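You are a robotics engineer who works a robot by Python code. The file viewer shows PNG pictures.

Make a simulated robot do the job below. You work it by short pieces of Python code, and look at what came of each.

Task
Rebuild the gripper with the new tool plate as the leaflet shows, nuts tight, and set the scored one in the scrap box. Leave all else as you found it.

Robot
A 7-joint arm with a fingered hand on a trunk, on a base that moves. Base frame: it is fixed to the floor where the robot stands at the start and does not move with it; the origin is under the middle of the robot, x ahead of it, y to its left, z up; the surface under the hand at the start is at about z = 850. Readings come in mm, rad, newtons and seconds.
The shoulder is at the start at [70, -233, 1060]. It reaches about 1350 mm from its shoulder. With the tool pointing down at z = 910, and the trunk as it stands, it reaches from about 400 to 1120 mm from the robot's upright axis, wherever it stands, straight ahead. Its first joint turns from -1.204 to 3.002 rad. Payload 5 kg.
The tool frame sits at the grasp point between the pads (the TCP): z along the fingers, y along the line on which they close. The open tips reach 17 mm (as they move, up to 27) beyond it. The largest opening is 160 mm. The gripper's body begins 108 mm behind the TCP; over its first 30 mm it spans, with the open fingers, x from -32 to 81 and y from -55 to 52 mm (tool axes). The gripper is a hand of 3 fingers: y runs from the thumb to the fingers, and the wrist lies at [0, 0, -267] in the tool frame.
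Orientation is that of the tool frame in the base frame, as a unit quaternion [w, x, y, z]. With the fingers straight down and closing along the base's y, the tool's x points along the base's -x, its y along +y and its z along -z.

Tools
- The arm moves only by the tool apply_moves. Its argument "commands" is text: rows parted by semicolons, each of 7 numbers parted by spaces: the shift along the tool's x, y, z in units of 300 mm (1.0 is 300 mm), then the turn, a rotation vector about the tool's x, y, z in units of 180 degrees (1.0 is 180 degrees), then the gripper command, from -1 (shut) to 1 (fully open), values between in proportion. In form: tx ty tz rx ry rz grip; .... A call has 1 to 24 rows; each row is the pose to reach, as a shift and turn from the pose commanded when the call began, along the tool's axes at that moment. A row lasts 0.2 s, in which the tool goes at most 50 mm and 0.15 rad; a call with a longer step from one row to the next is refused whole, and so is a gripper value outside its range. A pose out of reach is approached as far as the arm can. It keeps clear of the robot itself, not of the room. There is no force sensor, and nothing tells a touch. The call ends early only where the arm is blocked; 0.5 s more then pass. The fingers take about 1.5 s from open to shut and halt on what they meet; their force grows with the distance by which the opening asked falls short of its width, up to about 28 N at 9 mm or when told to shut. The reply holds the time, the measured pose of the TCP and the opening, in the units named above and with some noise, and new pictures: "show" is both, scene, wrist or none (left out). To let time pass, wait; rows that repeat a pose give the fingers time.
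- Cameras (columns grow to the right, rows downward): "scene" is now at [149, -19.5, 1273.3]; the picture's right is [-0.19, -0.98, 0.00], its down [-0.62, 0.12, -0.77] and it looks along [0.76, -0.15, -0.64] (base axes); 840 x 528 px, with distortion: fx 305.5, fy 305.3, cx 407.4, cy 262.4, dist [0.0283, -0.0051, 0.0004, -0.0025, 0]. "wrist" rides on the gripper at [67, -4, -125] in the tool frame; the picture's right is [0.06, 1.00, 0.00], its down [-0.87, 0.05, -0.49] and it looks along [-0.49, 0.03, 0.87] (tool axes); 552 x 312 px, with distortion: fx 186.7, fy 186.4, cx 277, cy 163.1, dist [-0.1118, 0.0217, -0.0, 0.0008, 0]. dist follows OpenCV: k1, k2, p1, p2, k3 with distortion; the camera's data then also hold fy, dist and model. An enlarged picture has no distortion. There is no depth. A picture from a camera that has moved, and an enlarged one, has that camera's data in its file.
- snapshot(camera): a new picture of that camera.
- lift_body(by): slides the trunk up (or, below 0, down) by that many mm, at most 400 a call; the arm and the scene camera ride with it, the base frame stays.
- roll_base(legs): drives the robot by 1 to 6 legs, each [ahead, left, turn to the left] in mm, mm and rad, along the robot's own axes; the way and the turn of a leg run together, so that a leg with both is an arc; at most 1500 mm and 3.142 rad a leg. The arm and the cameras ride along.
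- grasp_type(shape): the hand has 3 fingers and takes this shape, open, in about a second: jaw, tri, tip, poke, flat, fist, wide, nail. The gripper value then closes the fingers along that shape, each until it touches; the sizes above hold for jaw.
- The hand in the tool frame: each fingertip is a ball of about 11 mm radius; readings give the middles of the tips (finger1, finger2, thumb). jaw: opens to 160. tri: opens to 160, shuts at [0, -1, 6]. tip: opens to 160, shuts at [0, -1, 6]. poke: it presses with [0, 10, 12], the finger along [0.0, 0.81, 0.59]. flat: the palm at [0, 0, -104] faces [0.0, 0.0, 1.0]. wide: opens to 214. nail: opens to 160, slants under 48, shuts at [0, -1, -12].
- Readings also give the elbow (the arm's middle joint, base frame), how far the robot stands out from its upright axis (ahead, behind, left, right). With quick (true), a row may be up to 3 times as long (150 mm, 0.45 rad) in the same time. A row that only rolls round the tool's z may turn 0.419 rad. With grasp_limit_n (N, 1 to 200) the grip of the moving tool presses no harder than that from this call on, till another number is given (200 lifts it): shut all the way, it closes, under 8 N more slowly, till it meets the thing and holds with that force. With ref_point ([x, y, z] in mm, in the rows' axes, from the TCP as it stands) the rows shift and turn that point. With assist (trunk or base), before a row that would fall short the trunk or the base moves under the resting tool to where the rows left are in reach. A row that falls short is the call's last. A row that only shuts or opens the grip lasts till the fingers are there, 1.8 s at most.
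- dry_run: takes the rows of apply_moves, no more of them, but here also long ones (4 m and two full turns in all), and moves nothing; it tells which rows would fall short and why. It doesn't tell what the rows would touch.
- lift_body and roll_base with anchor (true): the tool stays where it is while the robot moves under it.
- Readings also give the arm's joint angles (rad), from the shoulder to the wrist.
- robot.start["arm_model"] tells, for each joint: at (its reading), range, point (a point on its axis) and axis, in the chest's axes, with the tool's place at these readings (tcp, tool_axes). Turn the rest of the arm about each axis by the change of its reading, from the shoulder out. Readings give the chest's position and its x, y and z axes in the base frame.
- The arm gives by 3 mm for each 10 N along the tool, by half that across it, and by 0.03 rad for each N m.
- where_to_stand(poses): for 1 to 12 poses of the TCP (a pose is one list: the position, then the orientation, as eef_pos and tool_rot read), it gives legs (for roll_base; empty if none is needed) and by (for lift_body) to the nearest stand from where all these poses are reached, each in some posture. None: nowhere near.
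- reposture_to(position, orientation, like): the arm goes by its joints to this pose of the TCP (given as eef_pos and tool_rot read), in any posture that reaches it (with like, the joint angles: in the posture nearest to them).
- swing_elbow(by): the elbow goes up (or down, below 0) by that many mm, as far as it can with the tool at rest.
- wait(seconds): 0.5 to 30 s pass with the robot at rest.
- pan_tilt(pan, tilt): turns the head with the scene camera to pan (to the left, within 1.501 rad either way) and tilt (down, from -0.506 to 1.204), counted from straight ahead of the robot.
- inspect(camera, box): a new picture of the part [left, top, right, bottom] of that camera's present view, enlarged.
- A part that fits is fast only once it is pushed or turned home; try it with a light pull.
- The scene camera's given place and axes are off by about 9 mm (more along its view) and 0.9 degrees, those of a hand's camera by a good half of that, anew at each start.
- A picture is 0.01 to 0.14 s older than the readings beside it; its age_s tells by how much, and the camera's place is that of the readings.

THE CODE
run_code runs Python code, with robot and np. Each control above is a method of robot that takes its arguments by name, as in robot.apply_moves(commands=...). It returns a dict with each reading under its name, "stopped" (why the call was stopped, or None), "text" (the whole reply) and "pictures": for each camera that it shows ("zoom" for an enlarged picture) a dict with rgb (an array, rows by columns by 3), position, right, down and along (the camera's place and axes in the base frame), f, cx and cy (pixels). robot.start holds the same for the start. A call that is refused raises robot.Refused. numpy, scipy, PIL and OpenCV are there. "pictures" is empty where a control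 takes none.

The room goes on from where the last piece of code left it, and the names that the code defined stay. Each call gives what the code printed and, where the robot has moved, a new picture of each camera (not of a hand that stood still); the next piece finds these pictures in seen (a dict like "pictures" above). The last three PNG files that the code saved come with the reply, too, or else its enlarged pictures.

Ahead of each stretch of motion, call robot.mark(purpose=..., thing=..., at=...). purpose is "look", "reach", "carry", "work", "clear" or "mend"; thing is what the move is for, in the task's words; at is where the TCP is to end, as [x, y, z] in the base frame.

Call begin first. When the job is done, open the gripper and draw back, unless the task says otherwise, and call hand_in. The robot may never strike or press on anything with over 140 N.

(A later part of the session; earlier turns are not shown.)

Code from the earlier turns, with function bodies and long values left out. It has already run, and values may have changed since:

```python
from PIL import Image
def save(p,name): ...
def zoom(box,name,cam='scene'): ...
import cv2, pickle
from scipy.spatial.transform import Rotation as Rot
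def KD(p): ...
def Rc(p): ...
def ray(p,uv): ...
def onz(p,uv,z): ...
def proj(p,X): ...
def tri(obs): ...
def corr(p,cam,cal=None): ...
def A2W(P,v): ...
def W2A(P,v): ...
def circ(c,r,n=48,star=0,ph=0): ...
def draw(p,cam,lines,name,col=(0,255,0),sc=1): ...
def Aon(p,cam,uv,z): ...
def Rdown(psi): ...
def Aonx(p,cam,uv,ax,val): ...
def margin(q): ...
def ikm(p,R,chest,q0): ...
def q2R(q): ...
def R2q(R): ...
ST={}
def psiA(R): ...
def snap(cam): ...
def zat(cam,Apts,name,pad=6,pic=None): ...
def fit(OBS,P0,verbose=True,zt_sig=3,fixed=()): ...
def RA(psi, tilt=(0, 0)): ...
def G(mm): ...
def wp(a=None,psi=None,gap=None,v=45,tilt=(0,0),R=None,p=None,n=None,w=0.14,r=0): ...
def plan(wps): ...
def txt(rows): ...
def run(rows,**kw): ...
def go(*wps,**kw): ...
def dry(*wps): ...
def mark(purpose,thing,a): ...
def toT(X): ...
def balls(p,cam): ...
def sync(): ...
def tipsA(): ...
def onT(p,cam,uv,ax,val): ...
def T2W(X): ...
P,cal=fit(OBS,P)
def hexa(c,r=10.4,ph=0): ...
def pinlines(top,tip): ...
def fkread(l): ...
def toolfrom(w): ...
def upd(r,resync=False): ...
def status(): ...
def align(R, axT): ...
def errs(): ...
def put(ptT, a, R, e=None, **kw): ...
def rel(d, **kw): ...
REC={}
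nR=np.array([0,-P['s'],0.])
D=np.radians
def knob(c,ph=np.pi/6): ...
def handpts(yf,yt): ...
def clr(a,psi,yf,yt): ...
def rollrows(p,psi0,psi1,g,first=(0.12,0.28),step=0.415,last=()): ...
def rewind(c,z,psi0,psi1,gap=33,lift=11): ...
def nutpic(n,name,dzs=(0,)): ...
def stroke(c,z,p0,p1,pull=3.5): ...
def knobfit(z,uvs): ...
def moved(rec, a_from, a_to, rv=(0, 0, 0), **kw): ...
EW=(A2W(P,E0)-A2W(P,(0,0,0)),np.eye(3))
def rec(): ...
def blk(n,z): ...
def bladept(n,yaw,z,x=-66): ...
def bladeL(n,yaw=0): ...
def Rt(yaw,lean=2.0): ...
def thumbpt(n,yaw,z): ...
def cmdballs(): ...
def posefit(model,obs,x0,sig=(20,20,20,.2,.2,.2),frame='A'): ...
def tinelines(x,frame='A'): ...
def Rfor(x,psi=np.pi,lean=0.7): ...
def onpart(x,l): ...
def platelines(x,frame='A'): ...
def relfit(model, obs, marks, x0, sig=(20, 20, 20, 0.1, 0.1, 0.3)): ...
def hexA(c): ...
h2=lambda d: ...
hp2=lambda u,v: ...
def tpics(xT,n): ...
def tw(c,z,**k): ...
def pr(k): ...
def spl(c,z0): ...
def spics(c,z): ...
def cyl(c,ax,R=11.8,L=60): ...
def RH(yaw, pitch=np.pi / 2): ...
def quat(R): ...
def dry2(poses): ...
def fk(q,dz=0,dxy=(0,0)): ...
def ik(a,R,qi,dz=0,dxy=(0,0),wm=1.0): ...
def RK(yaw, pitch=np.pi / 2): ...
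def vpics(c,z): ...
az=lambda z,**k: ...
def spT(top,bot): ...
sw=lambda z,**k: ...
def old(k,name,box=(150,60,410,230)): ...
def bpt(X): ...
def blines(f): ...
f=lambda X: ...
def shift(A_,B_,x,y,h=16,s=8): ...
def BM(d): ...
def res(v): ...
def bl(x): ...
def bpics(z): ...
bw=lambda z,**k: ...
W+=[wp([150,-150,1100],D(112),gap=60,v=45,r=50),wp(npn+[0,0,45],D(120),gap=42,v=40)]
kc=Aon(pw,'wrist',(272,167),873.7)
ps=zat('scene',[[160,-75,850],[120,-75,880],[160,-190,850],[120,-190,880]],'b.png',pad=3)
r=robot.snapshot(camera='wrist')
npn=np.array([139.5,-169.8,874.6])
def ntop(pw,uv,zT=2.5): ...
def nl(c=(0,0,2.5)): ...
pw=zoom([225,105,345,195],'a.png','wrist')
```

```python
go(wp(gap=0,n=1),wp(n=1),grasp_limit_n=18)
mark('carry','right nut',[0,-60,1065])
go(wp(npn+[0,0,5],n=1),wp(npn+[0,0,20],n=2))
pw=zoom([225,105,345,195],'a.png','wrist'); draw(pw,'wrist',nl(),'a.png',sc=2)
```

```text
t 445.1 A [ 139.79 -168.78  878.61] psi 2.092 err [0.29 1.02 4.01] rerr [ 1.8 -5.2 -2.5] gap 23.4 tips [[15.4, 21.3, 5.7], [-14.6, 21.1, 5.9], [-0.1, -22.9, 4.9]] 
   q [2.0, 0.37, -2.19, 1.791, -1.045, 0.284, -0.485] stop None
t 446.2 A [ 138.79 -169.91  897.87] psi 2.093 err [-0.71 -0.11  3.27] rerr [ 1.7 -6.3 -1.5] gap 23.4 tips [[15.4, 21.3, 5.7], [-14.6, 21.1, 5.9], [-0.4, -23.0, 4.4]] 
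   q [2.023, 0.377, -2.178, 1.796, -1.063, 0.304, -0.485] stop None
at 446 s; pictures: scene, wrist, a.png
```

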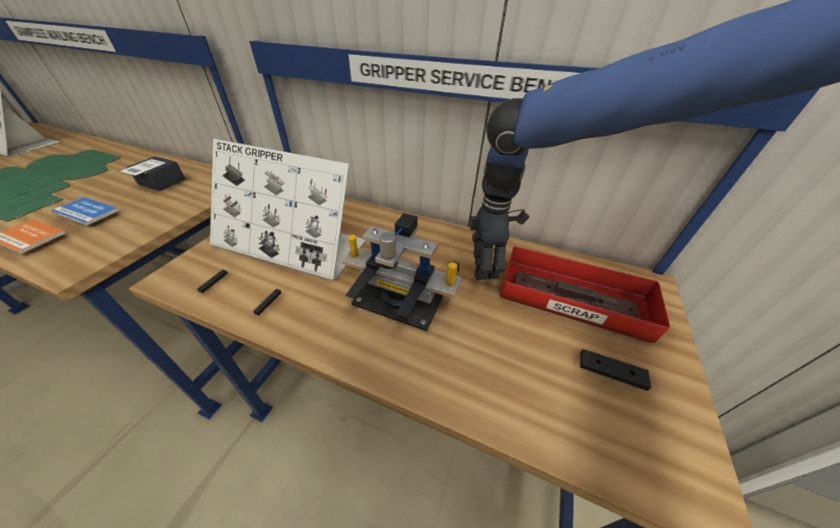

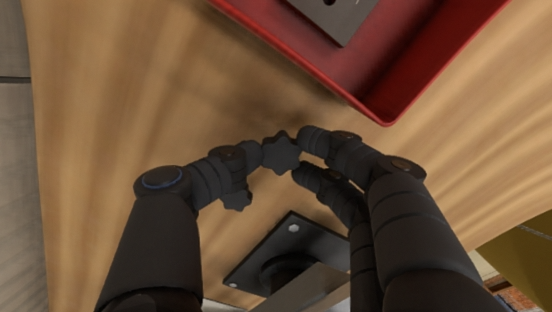

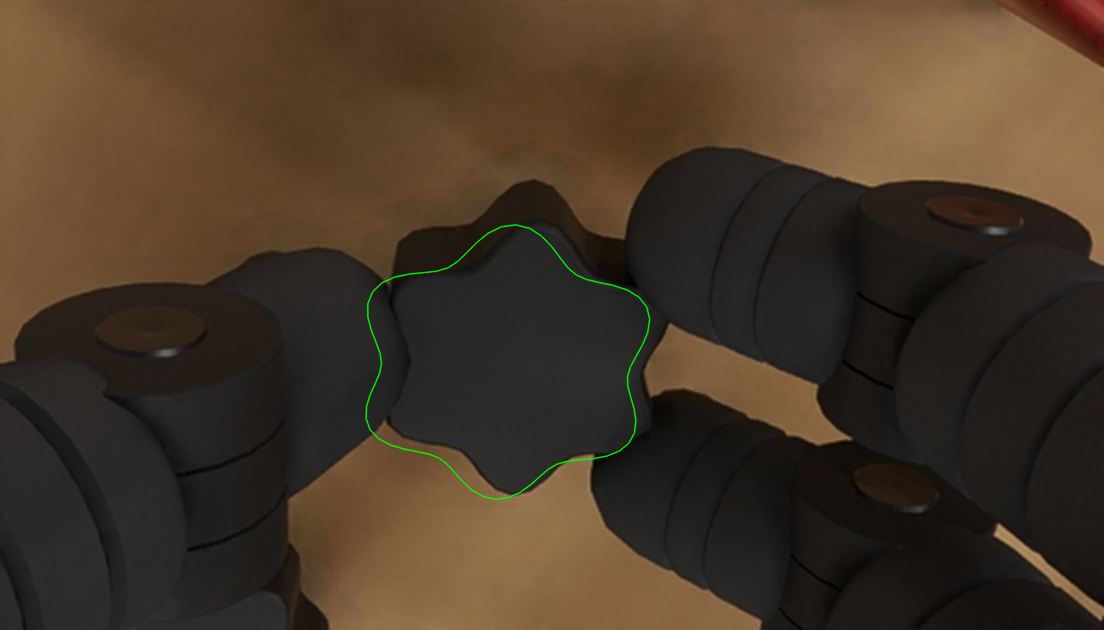

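```python
nb=np.array([0.3,2.0,27.5])
w1=put(nb,nR+[0,0,1046],RA(D(270)),EW); a1=W2A(P,w1['p']); print(a1)
def rollpath(pts,psis,g,step=0.14):
    pass
W=[wp(npn+[0,3,90],D(135),v=35,r=30),wp([110,-150,1080],D(205),v=40,r=40),wp(a1+[12,-14,22],D(265),v=35,r=12),wp(a1+[0,0,8],R=w1['R'],n=1),wp(a1,n=2)]
dry(*W); go(*W)
def npics(n,zb):
    L=[A2W(P,circ(n+[0,0,zb],10)),A2W(P,circ(n+[0,0,zb+23.6],17)),A2W(P,circ(n+[0,0,1039.7],3)),A2W(P,circ(n+[0,0,1031.3],5.75))]
    ps=zat('scene',n+np.array([[20,25,1075],[-20,25,1025],[20,-25,1075],[-20,-25,1025]]),'b.png',pad=2); draw(ps,'scene',L,'c.png')
    pw=zoom([225,95,345,195],'a.png','wrist'); draw(pw,'wrist',L,'a.png',sc=2)
    return pw,ps
pw,ps=npics(nR,1046)
```

```text
[  -1.    -60.38 1071.9 ]
23 rows
every row is in reach
fingertips at the last pose, as now bent (base frame): [[507.0, 74.0, 1067.0], [500.0, 45.0, 1067.0], [460.0, 70.0, 1069.0]]
t 451.3 A [  -2.59  -58.92 1073.57] psi 4.707 err [-1.59  1.46  1.67] rerr [ 2.  -2.2 -5. ] gap 23.4 tips [[15.4, 21.3, 5.7], [-14.6, 20.5, 6.2], [-0.4, -23.0, 4.4]] 
   q [2.391, 0.164, -2.176, 1.937, -0.871, 0.599, -2.735] stop None
at 451 s; pictures: scene, wrist, b.png, c.png, a.png
```

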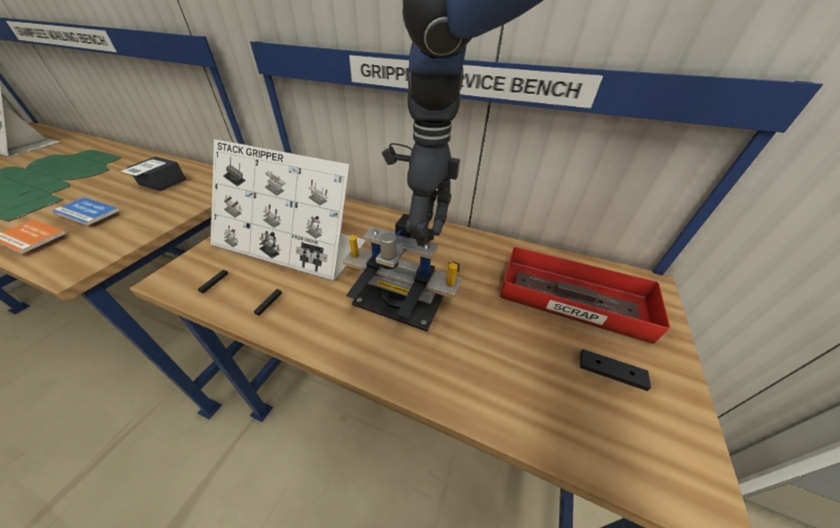

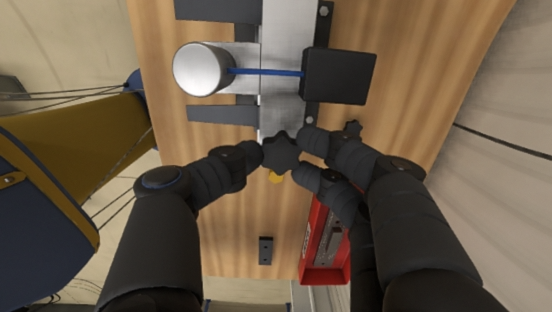

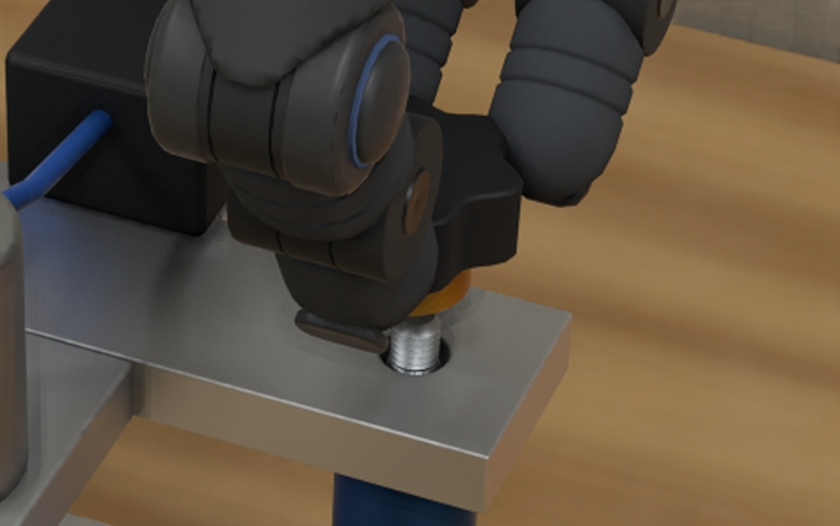

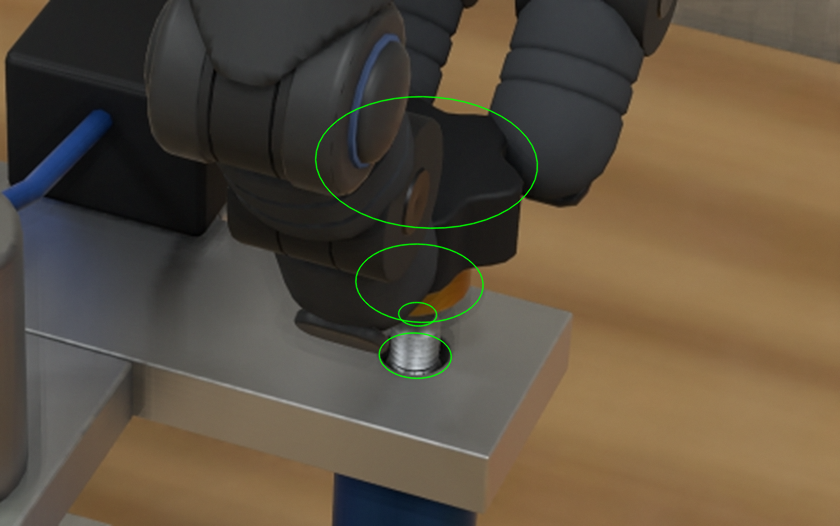

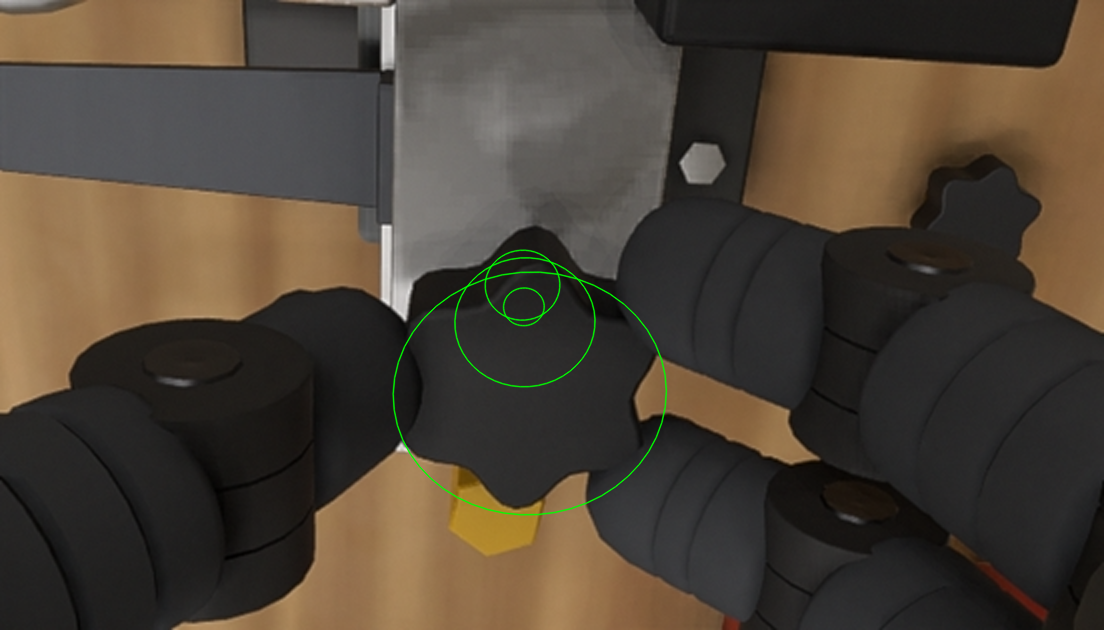

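```python
a2=a1+[0.3,-1.1,0]
go(wp(a2+[0,0,-4],n=1),wp(a2+[0,0,-9.6],n=2))
pw,ps=npics(nR,1037.6)
```

```text
t 452.0 A [  -1.73  -61.12 1064.08] psi 4.708 err [-1.03  0.36  1.78] rerr [ 0.4 -0.3 -4.9] gap 23.4 tips [[15.4, 21.3, 5.7], [-14.6, 20.5, 6.2], [-0.4, -23.0, 4.4]] 
   q [2.379, 0.164, -2.18, 1.943, -0.869, 0.585, -2.731] stop None
at 452 s; pictures: scene, wrist, b.png, c.png, a.png
```

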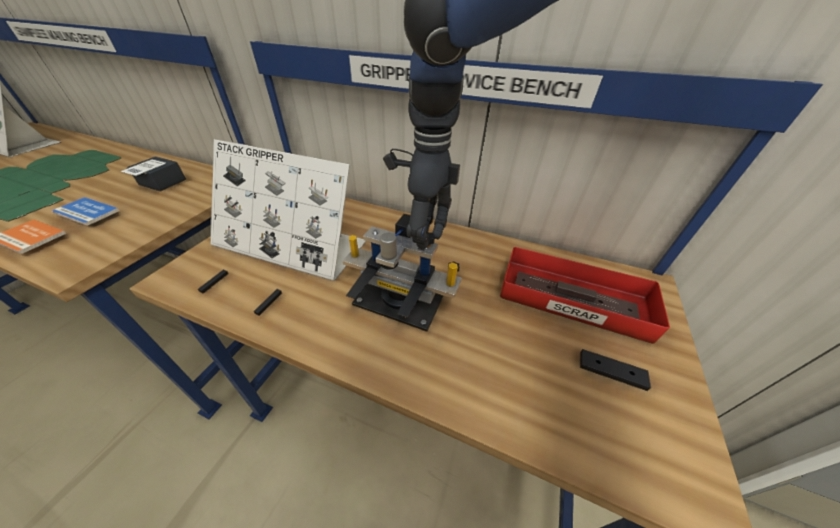

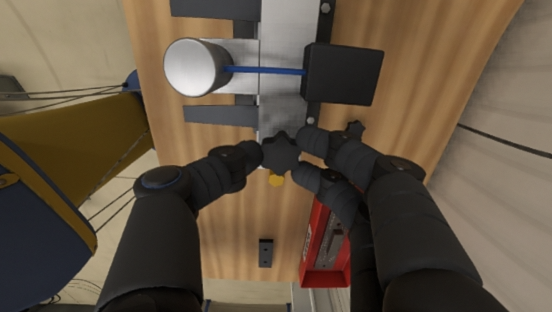

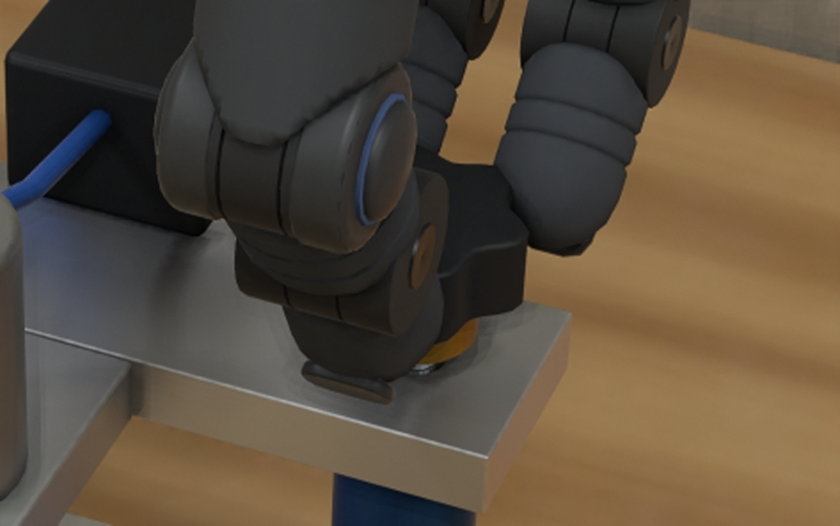

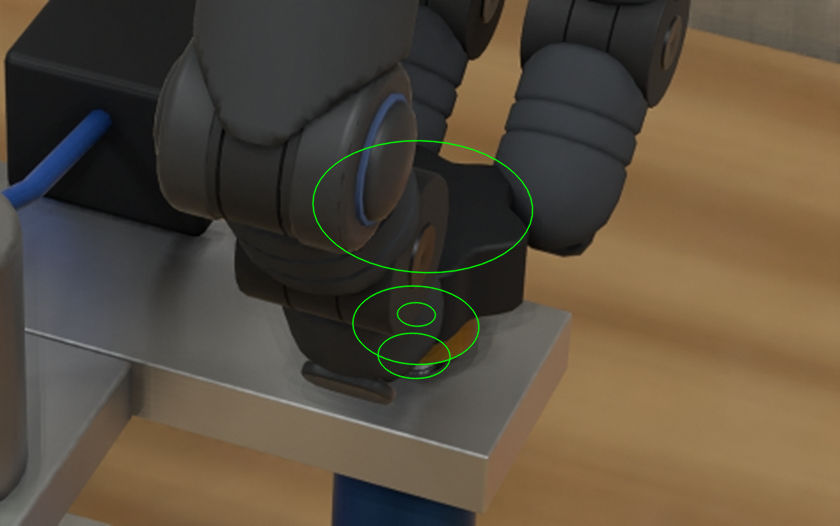

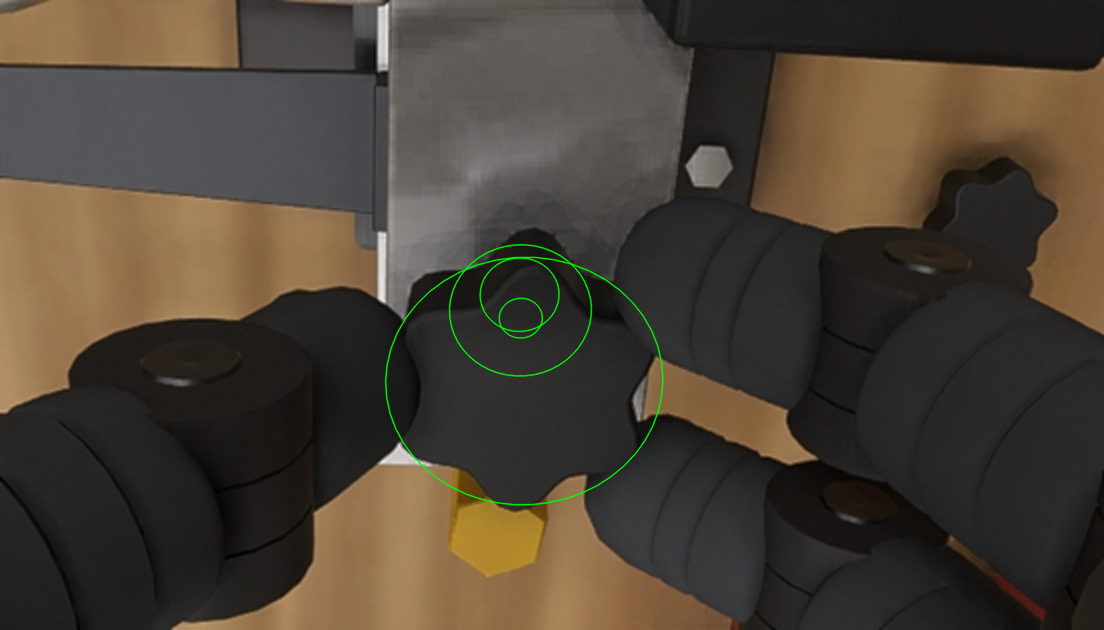

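```python
mark('work','right nut',[0,-60,1057])
cax=ST['cp']+ST['cR']@np.array([0.3,2.0,0]); print(W2A(P,cax))
def stroke(cax,off,psi0,psi1,z0,z1,g=-1.,first=(0.12,0.25),step=0.40,last=()):
    sg=np.sign(psi1-psi0); tot=abs(psi1-psi0); rest=tot-sum(first)-sum(last); n=int(np.ceil(rest/step))
    a=np.cumsum(list(first)+[rest/n]*n+list(last)); rows=[]
    for x in a:
        R=RA(psi0+sg*x); p=np.r_[cax[:2],z0+(z1-z0)*x/tot]-R@np.array([off[0],off[1],0]); rows.append((p,R,g))
    return rows
rows=stroke(cax,(0.3,2.0),D(270),D(30),1061.0,1060.0,step=0.3)
try:
    run(rows)
except robot.Refused as e:
    print('refused',e)
status()
pw,ps=npics(nR,1036.6)
```

```text
[   1.3   -61.18 1062.3 ]
t 455.4 A [   0.46  -61.48 1063.25] psi 0.525 err [-2.1   1.28  3.25] rerr [-0.4  0.6  1.6] gap 23.4 tips [[15.4, 21.3, 5.7], [-14.6, 20.5, 6.2], [-0.4, -23.0, 4.4]] 
   q [2.161, 0.262, -1.897, 1.908, -1.227, 0.48, 1.346] stop None
at 455 s; pictures: scene, wrist, b.png, c.png, a.png
```

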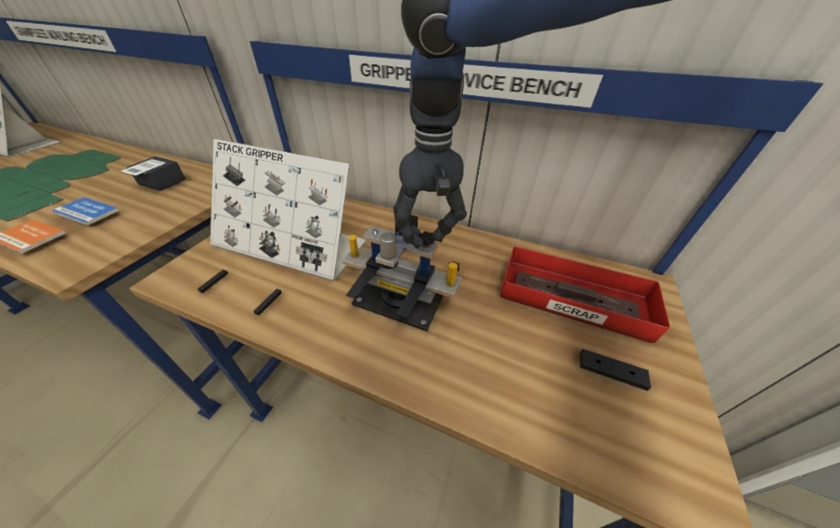

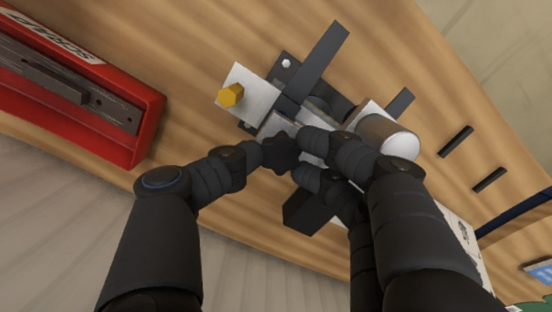

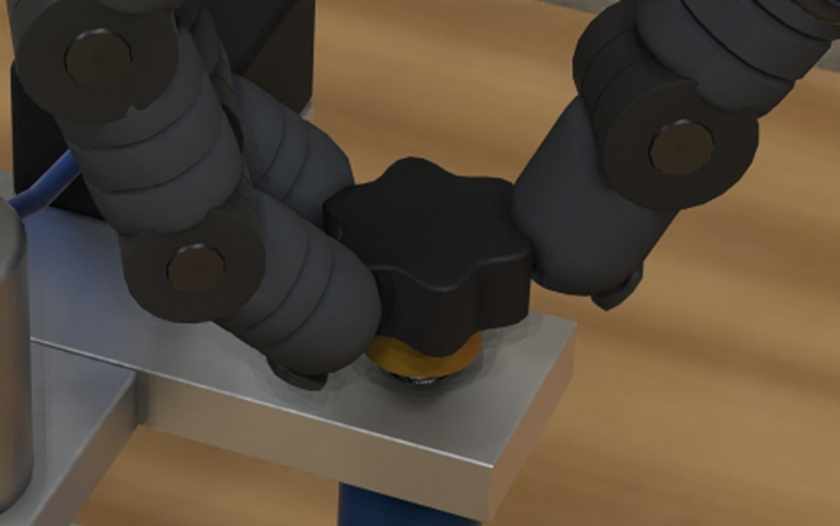

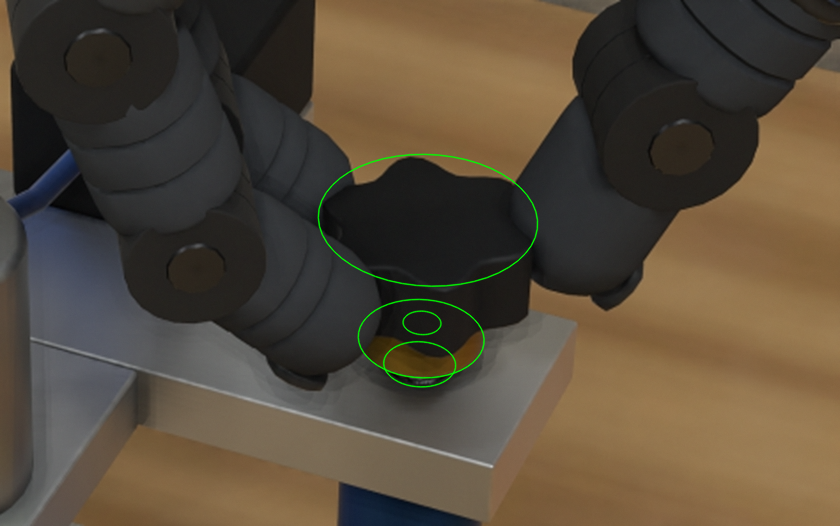

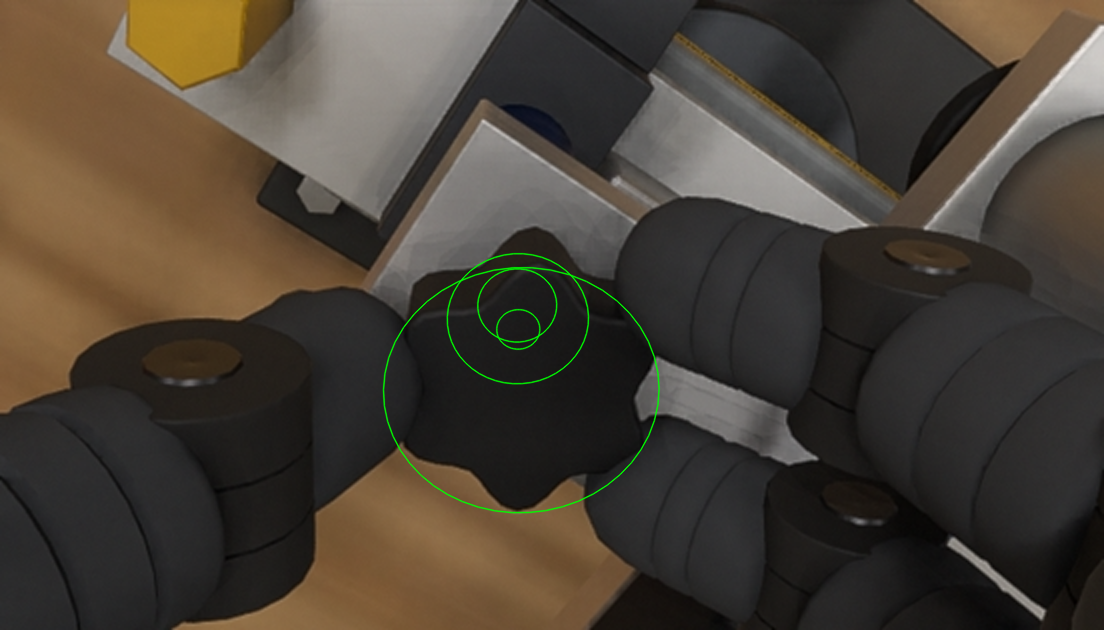

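```python
def rew(cax,off,z,psi0,psi1,gap=33,lift=11):
    g=G(gap); sg=np.sign(psi1-psi0)
    def at(psi,zz): R=RA(psi); return np.r_[cax[:2],zz]-R@np.array([off[0],off[1],0]),R
    rows=[(ST['cp'].copy(),ST['cR'].copy(),g),at(psi0+sg*.05,z+lift)+(g,)]
    rows+=stroke(cax,off,psi0+sg*.05,psi1-sg*.1,z+lift,z+lift,g,first=(.25,),last=(.3,),step=.41)
    rows+=[at(psi1,z+lift/2)+(g,),at(psi1,z)+(g,),at(psi1,z)+(-1.,)]
    return rows
off=(0.3,1.5)
run(rew(cax,off,1061.4,D(30),D(270))); status()
run(stroke(cax,off,D(270),D(30),1061.0,1060.0,step=0.41)); status()
def nutz(n,zb,name='c.png',ph=0):
    ps=zat('scene',n+np.array([[20,25,1075],[-20,25,1025],[20,-25,1075],[-20,-25,1025]]),'b.png',pad=2)
    t=np.linspace(0,2*np.pi,73); rr=14.9+1.7*np.cos(6*(t-ph)); 
    L=[A2W(P,circ(n+[0,0,zb],10)),A2W(P,n+np.c_[rr*np.cos(t),rr*np.sin(t),0*t+zb+23.6]),A2W(P,n+np.array([[19.6,-19.7,1031.3],[-19.6,-19.7,1031.3],[-19.6,19.7,1031.3]])*[1,1 if n[1]<0 else -1,1])]
    draw(ps,'scene',L,name); return ps
ps=nutz(nR,1035.4,ph=D(30))
```

```text
t 460.2 A [  -1.96  -61.34 1062.94] psi 4.706 err [-1.76  0.14  1.54] rerr [-3.5 -0.5 -6.3] gap 25.3 tips [[15.4, 21.3, 5.7], [-14.6, 20.5, 6.2], [-0.4, -23.0, 4.4]] 
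   q [2.478, 0.087, -2.325, 1.955, -0.667, 0.627, -2.665] stop None
t 463.1 A [   1.34  -62.16 1062.24] psi 0.519 err [-0.97  0.17  2.24] rerr [ 2.2  0.7 -4.3] gap 24.6 tips [[15.4, 21.3, 5.7], [-14.6, 20.5, 6.2], [0.0, -21.7, 3.2]] 
   q [2.155, 0.264, -1.894, 1.909, -1.229, 0.475, 1.351] stop None
at 463 s; pictures: scene, wrist, b.png, c.png
```

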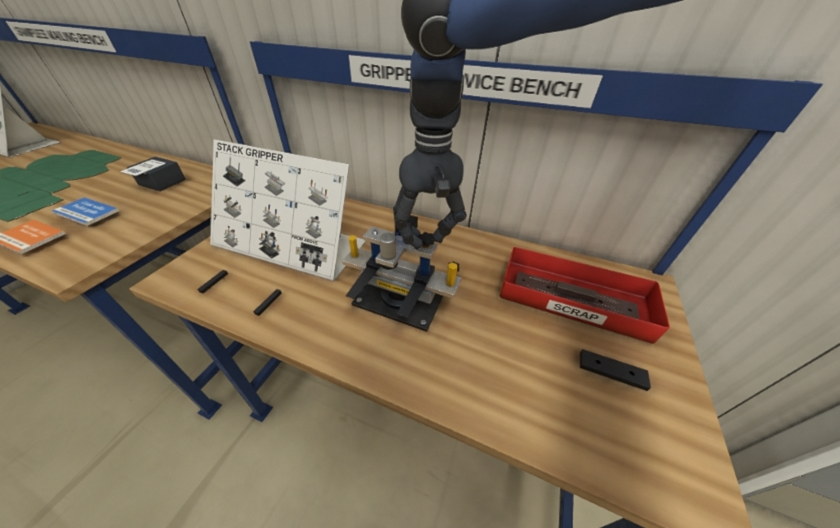

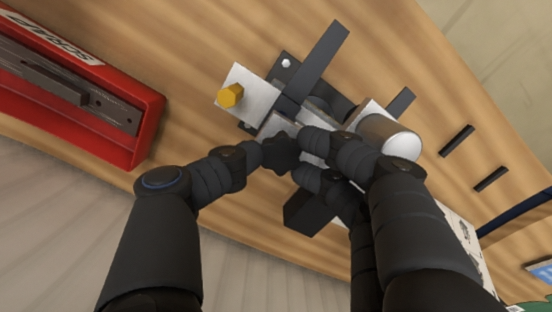

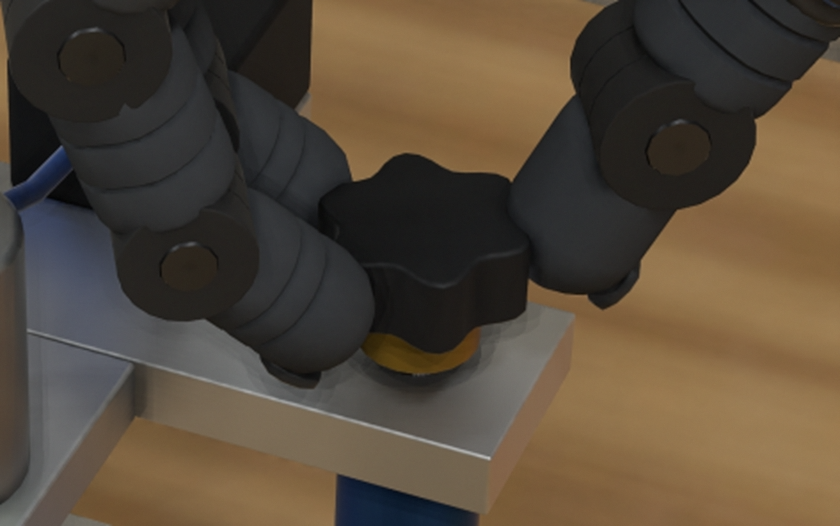

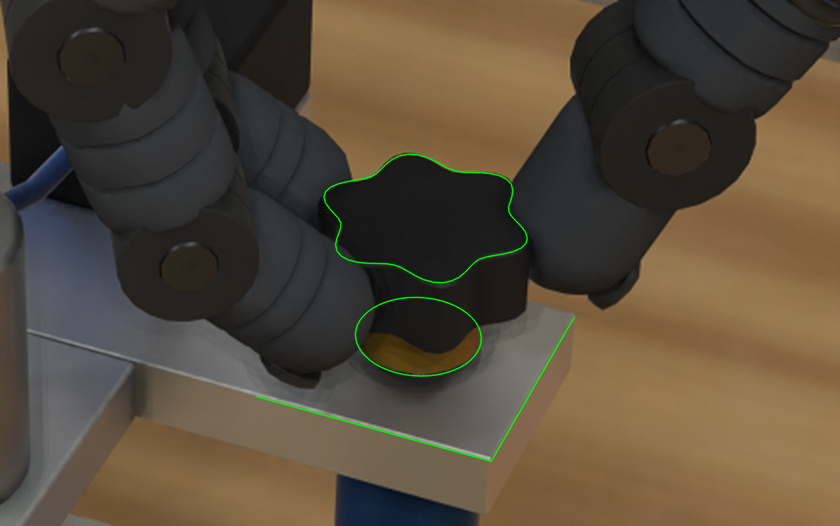

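```python
for k in range(3):
    z=1060.2-k
    run(rew(cax,off,z,D(30),D(270))+stroke(cax,off,D(270),D(30),z-0.3,z-1.2,step=0.41),grasp_limit_n=(18 if k<2 else 200)); status()
    ps=nutz(nR,1034.5-k,name='abc'[k]+'1.png',ph=D(30))
Image.fromarray(np.hstack([np.array(Image.open(c+'1.png'))[100:500,280:620] for c in 'abc'])).save('a.png')
```

```text
t 470.8 A [  -0.86  -62.49 1058.86] psi 0.521 err [-3.17 -0.17 -0.14] rerr [ 1.2 -2.1 -3. ] gap 25.1 tips [[14.9, 21.9, 5.5], [-14.9, 20.3, 6.2], [-0.5, -23.2, 3.8]] 
   q [2.152, 0.265, -1.894, 1.911, -1.229, 0.469, 1.351] stop None
t 478.3 A [   2.77  -61.72 1059.93] psi 0.516 err [0.46 0.61 1.93] rerr [ 1.6  0.5 -7.9] gap 26.5 tips [[15.4, 20.8, 5.5], [-15.3, 19.9, 5.2], [0.3, -24.3, 4.0]] 
   q [2.149, 0.265, -1.89, 1.909, -1.23, 0.468, 1.354] stop None
t 485.8 A [   1.3   -61.55 1059.23] psi 0.521 err [-1.01  0.78  2.23] rerr [ 3.7 -1.8 -2.7] gap 22.4 tips [[15.1, 20.8, 6.7], [-15.0, 20.4, 6.0], [0.2, -22.6, 3.8]] 
   q [2.147, 0.267, -1.89, 1.911, -1.23, 0.464, 1.353] stop None
at 486 s; pictures: scene, wrist, b.png, c1.png, a.png
```

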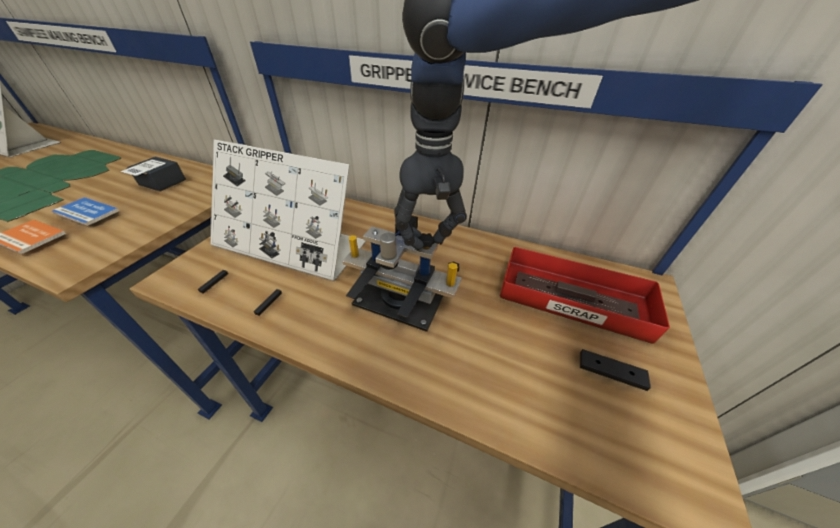

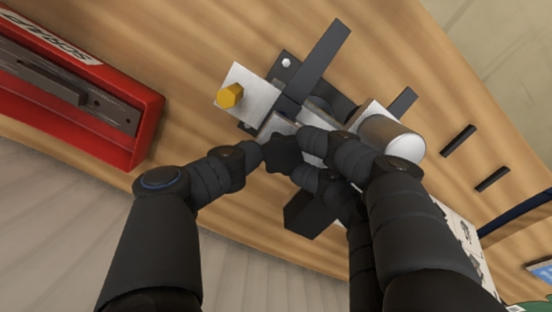

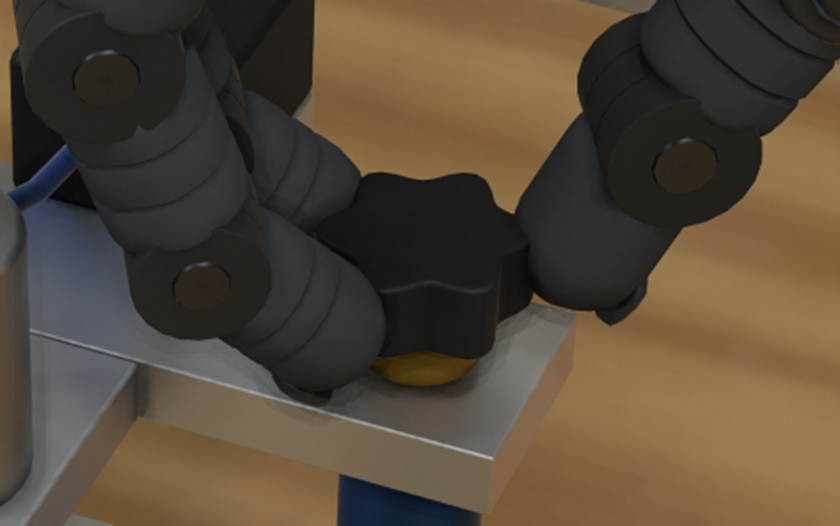

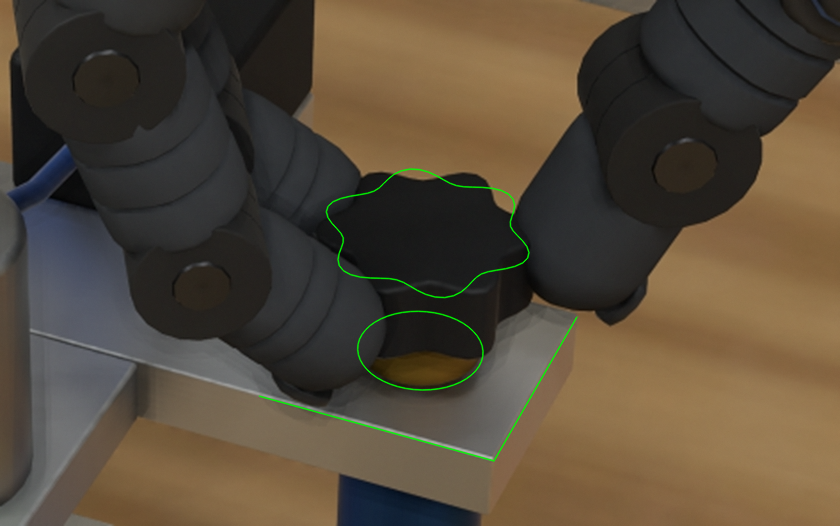

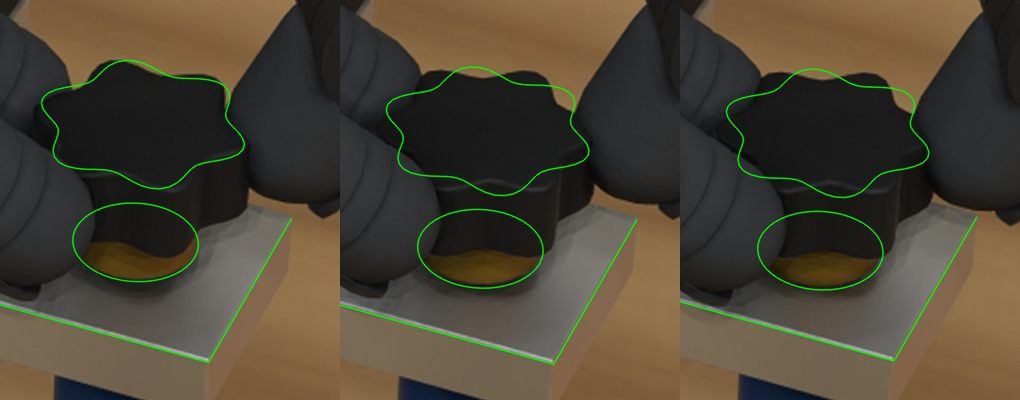

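```python
def wk(name):
    pw=zoom([235,115,325,190],name,'wrist'); im=np.clip((pw['rgb']/255.)**0.6*255,0,255).astype(np.uint8)
    p2=dict(pw); p2['rgb']=im; draw(p2,'wrist',nl((0.3,1.5,3.5)),name); return pw
z=1057.4
run(rew(cax,off,z,D(30),D(270))); status(); wk('a1.png')
run(stroke(cax,off,D(270),D(30),z-0.3,z-1.2,step=0.41)); status(); wk('b1.png')
Image.fromarray(np.hstack([np.array(Image.open(c+'1.png')) for c in 'ab'])).save('a.png')
ps=nutz(nR,1031.8,ph=D(-5))
```

```text
t 491.0 A [  -0.56  -60.89 1058.12] psi 4.708 err [-0.36  0.59  0.72] rerr [-4.8 -0.9 -4. ] gap 23.6 tips [[14.9, 19.6, 5.9], [-14.9, 18.4, 6.0], [0.2, -26.6, 4.5]] 
   q [2.464, 0.089, -2.316, 1.951, -0.682, 0.616, -2.672] stop None
t 493.9 A [   0.46  -60.67 1057.62] psi 0.520 err [-1.85  1.65  1.42] rerr [ 1.9 -1.  -3.9] gap 22.8 tips [[14.9, 19.6, 5.9], [-14.9, 17.9, 5.8], [-0.6, -25.8, 3.9]] 
   q [2.147, 0.264, -1.888, 1.911, -1.234, 0.464, 1.354] stop None
at 494 s; pictures: scene, wrist, a.png, b.png, c.png
```

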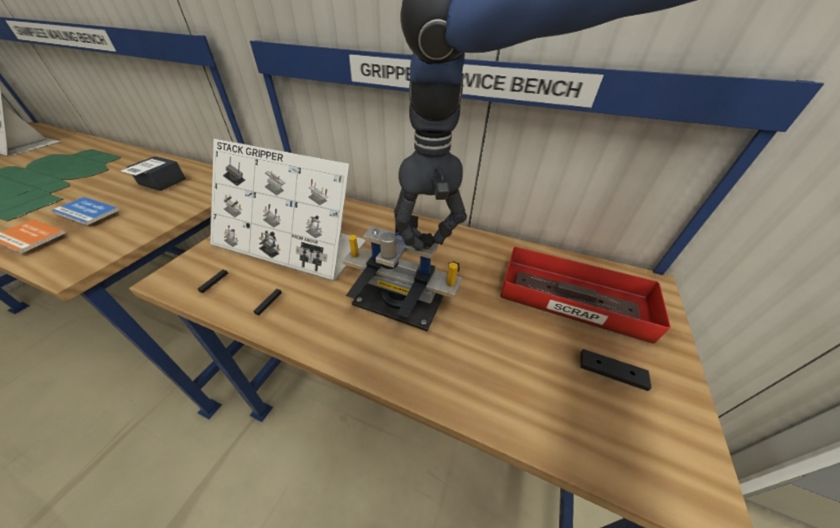

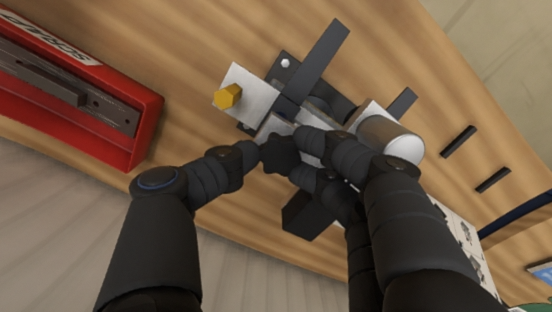

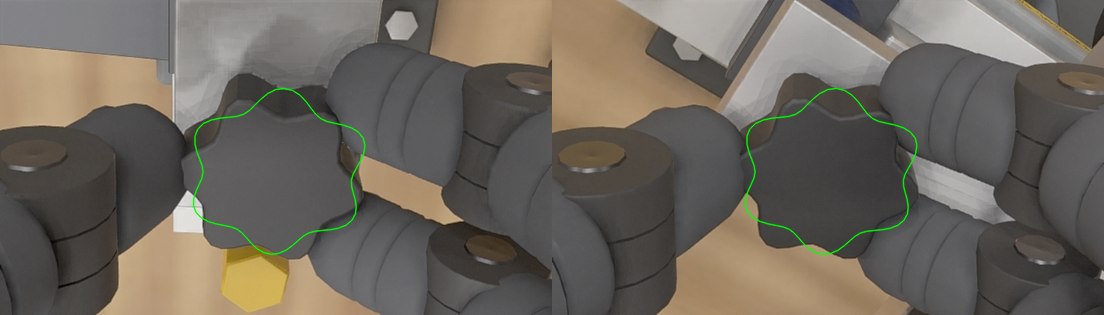

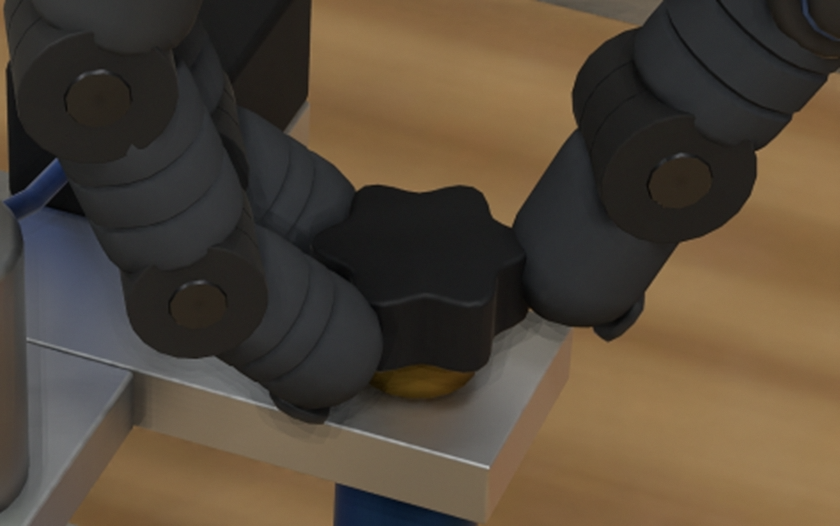

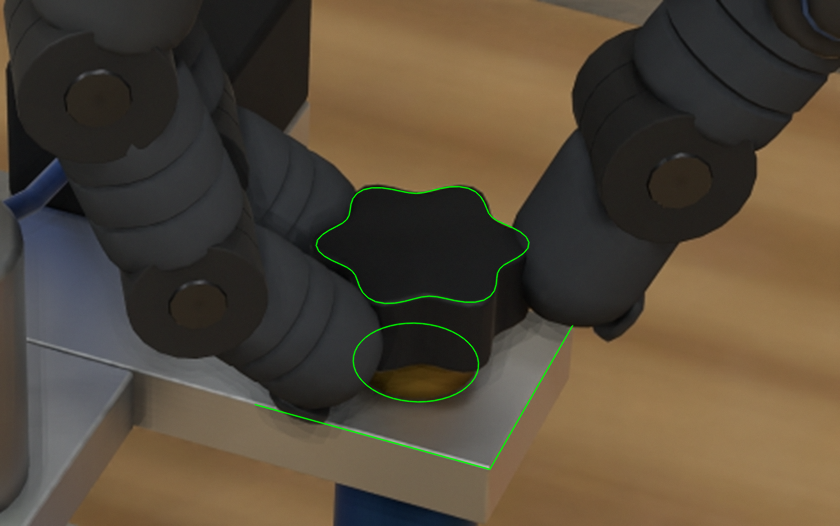

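```python
z=1056.6
run(rew(cax,off,z,D(30),D(270))); status(); wk('k0.png')
def phase(pw):
    # lobe phase of the knob in the tool frame from its top outline: best edge match over phase and centre
    g=cv2.GaussianBlur(pw['rgb'].astype(np.float32).mean(2),(0,0),1.0); gm=np.hypot(cv2.Sobel(g,cv2.CV_32F,1,0),cv2.Sobel(g,cv2.CV_32F,0,1)); gm=np.minimum(gm,12)
    q=corr(pw,'wrist'); t=np.linspace(0,2*np.pi,120,endpoint=False); best=(-1,)
    for ph in np.arange(-30,30,1.5):
        rr=14.9+1.6*np.cos(6*(t-D(ph))); uv0=proj(q,T2W(np.c_[rr*np.cos(t),rr*np.sin(t),0*t]+[0.3,1.0,3.5]))
        for du in range(-14,15,2):
            for dv in range(-12,13,2):
                uv=np.round(uv0+[du,dv]).astype(int); s=gm[uv[:,1],uv[:,0]].mean()
                if s>best[0]: best=(round(float(s),2),float(ph),du,dv)
    return best
print(phase(zoom([235,115,325,190],'x.png','wrist')))
psi=270; ims=['k0.png']
for d in (90,35,35):
    run(stroke(cax,off,D(psi),D(psi-d),z-0.3,z-0.5,first=(0.12,),step=0.3)); psi-=d; status()
    nm='k%d.png'%len(ims); ph=phase(wk(nm)); ims.append(nm); print(psi,ph)
    if abs(Rot.from_matrix(ST['R']@ST['cR'].T).as_rotvec()[2])>0.006 and Rot.from_matrix(ST['R']@ST['cR'].T).as_rotvec()[2]>0: break
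L=[np.array(Image.open(n)) for n in ims]; L+= [0*L[0]]*(4-len(L))
Image.fromarray(np.vstack([np.hstack(L[:2]),np.hstack(L[2:])])).save('a.png')
```

```text
t 499.1 A [  -1.8   -60.42 1059.99] psi 4.708 err [-1.6   1.06  3.39] rerr [-4.2 -1.6 -3.9] gap 23.5 tips [[15.3, 19.7, 5.8], [-14.8, 19.3, 6.3], [-0.2, -25.6, 5.0]] 
   q [2.463, 0.093, -2.311, 1.953, -0.688, 0.616, -2.674] stop None
(11.44, -22.5, 0, 6)
t 500.7 A [   0.87  -60.21 1059.13] psi 3.139 err [-0.13 -0.53  3.03] rerr [ 1.6  2.  -2.5] gap 23.1 tips [[14.6, 19.3, 5.3], [-14.8, 19.3, 6.3], [0.0, -25.3, 3.6]] 
   q [2.334, 0.182, -2.135, 1.934, -0.932, 0.56, -1.183] stop None
180 (11.14, -24.0, 0, 6)
t 501.8 A [  -0.29  -58.93 1058.85] psi 2.533 err [-2.2   0.85  2.75] rerr [2.8 2.7 2.4] gap 23.0 tips [[14.6, 19.3, 5.3], [-14.8, 19.3, 6.3], [0.0, -25.3, 3.6]] 
   q [2.286, 0.206, -2.073, 1.927, -1.014, 0.538, -0.602] stop None
145 (11.19, -28.5, 2, 6)
t 502.8 A [   2.74  -64.03 1058.96] psi 1.927 err [ 0.13 -3.65  2.86] rerr [1.2 3.2 7.3] gap 22.1 tips [[14.6, 13.9, 5.5], [-15.5, 23.0, 6.5], [-0.1, -22.4, 3.9]] 
   q [2.239, 0.229, -2.012, 1.918, -1.094, 0.52, -0.026] stop None
110 (7.0, -9.0, 4, -12)
at 503 s; pictures: scene, wrist, k2.png, k3.png, a.png
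```

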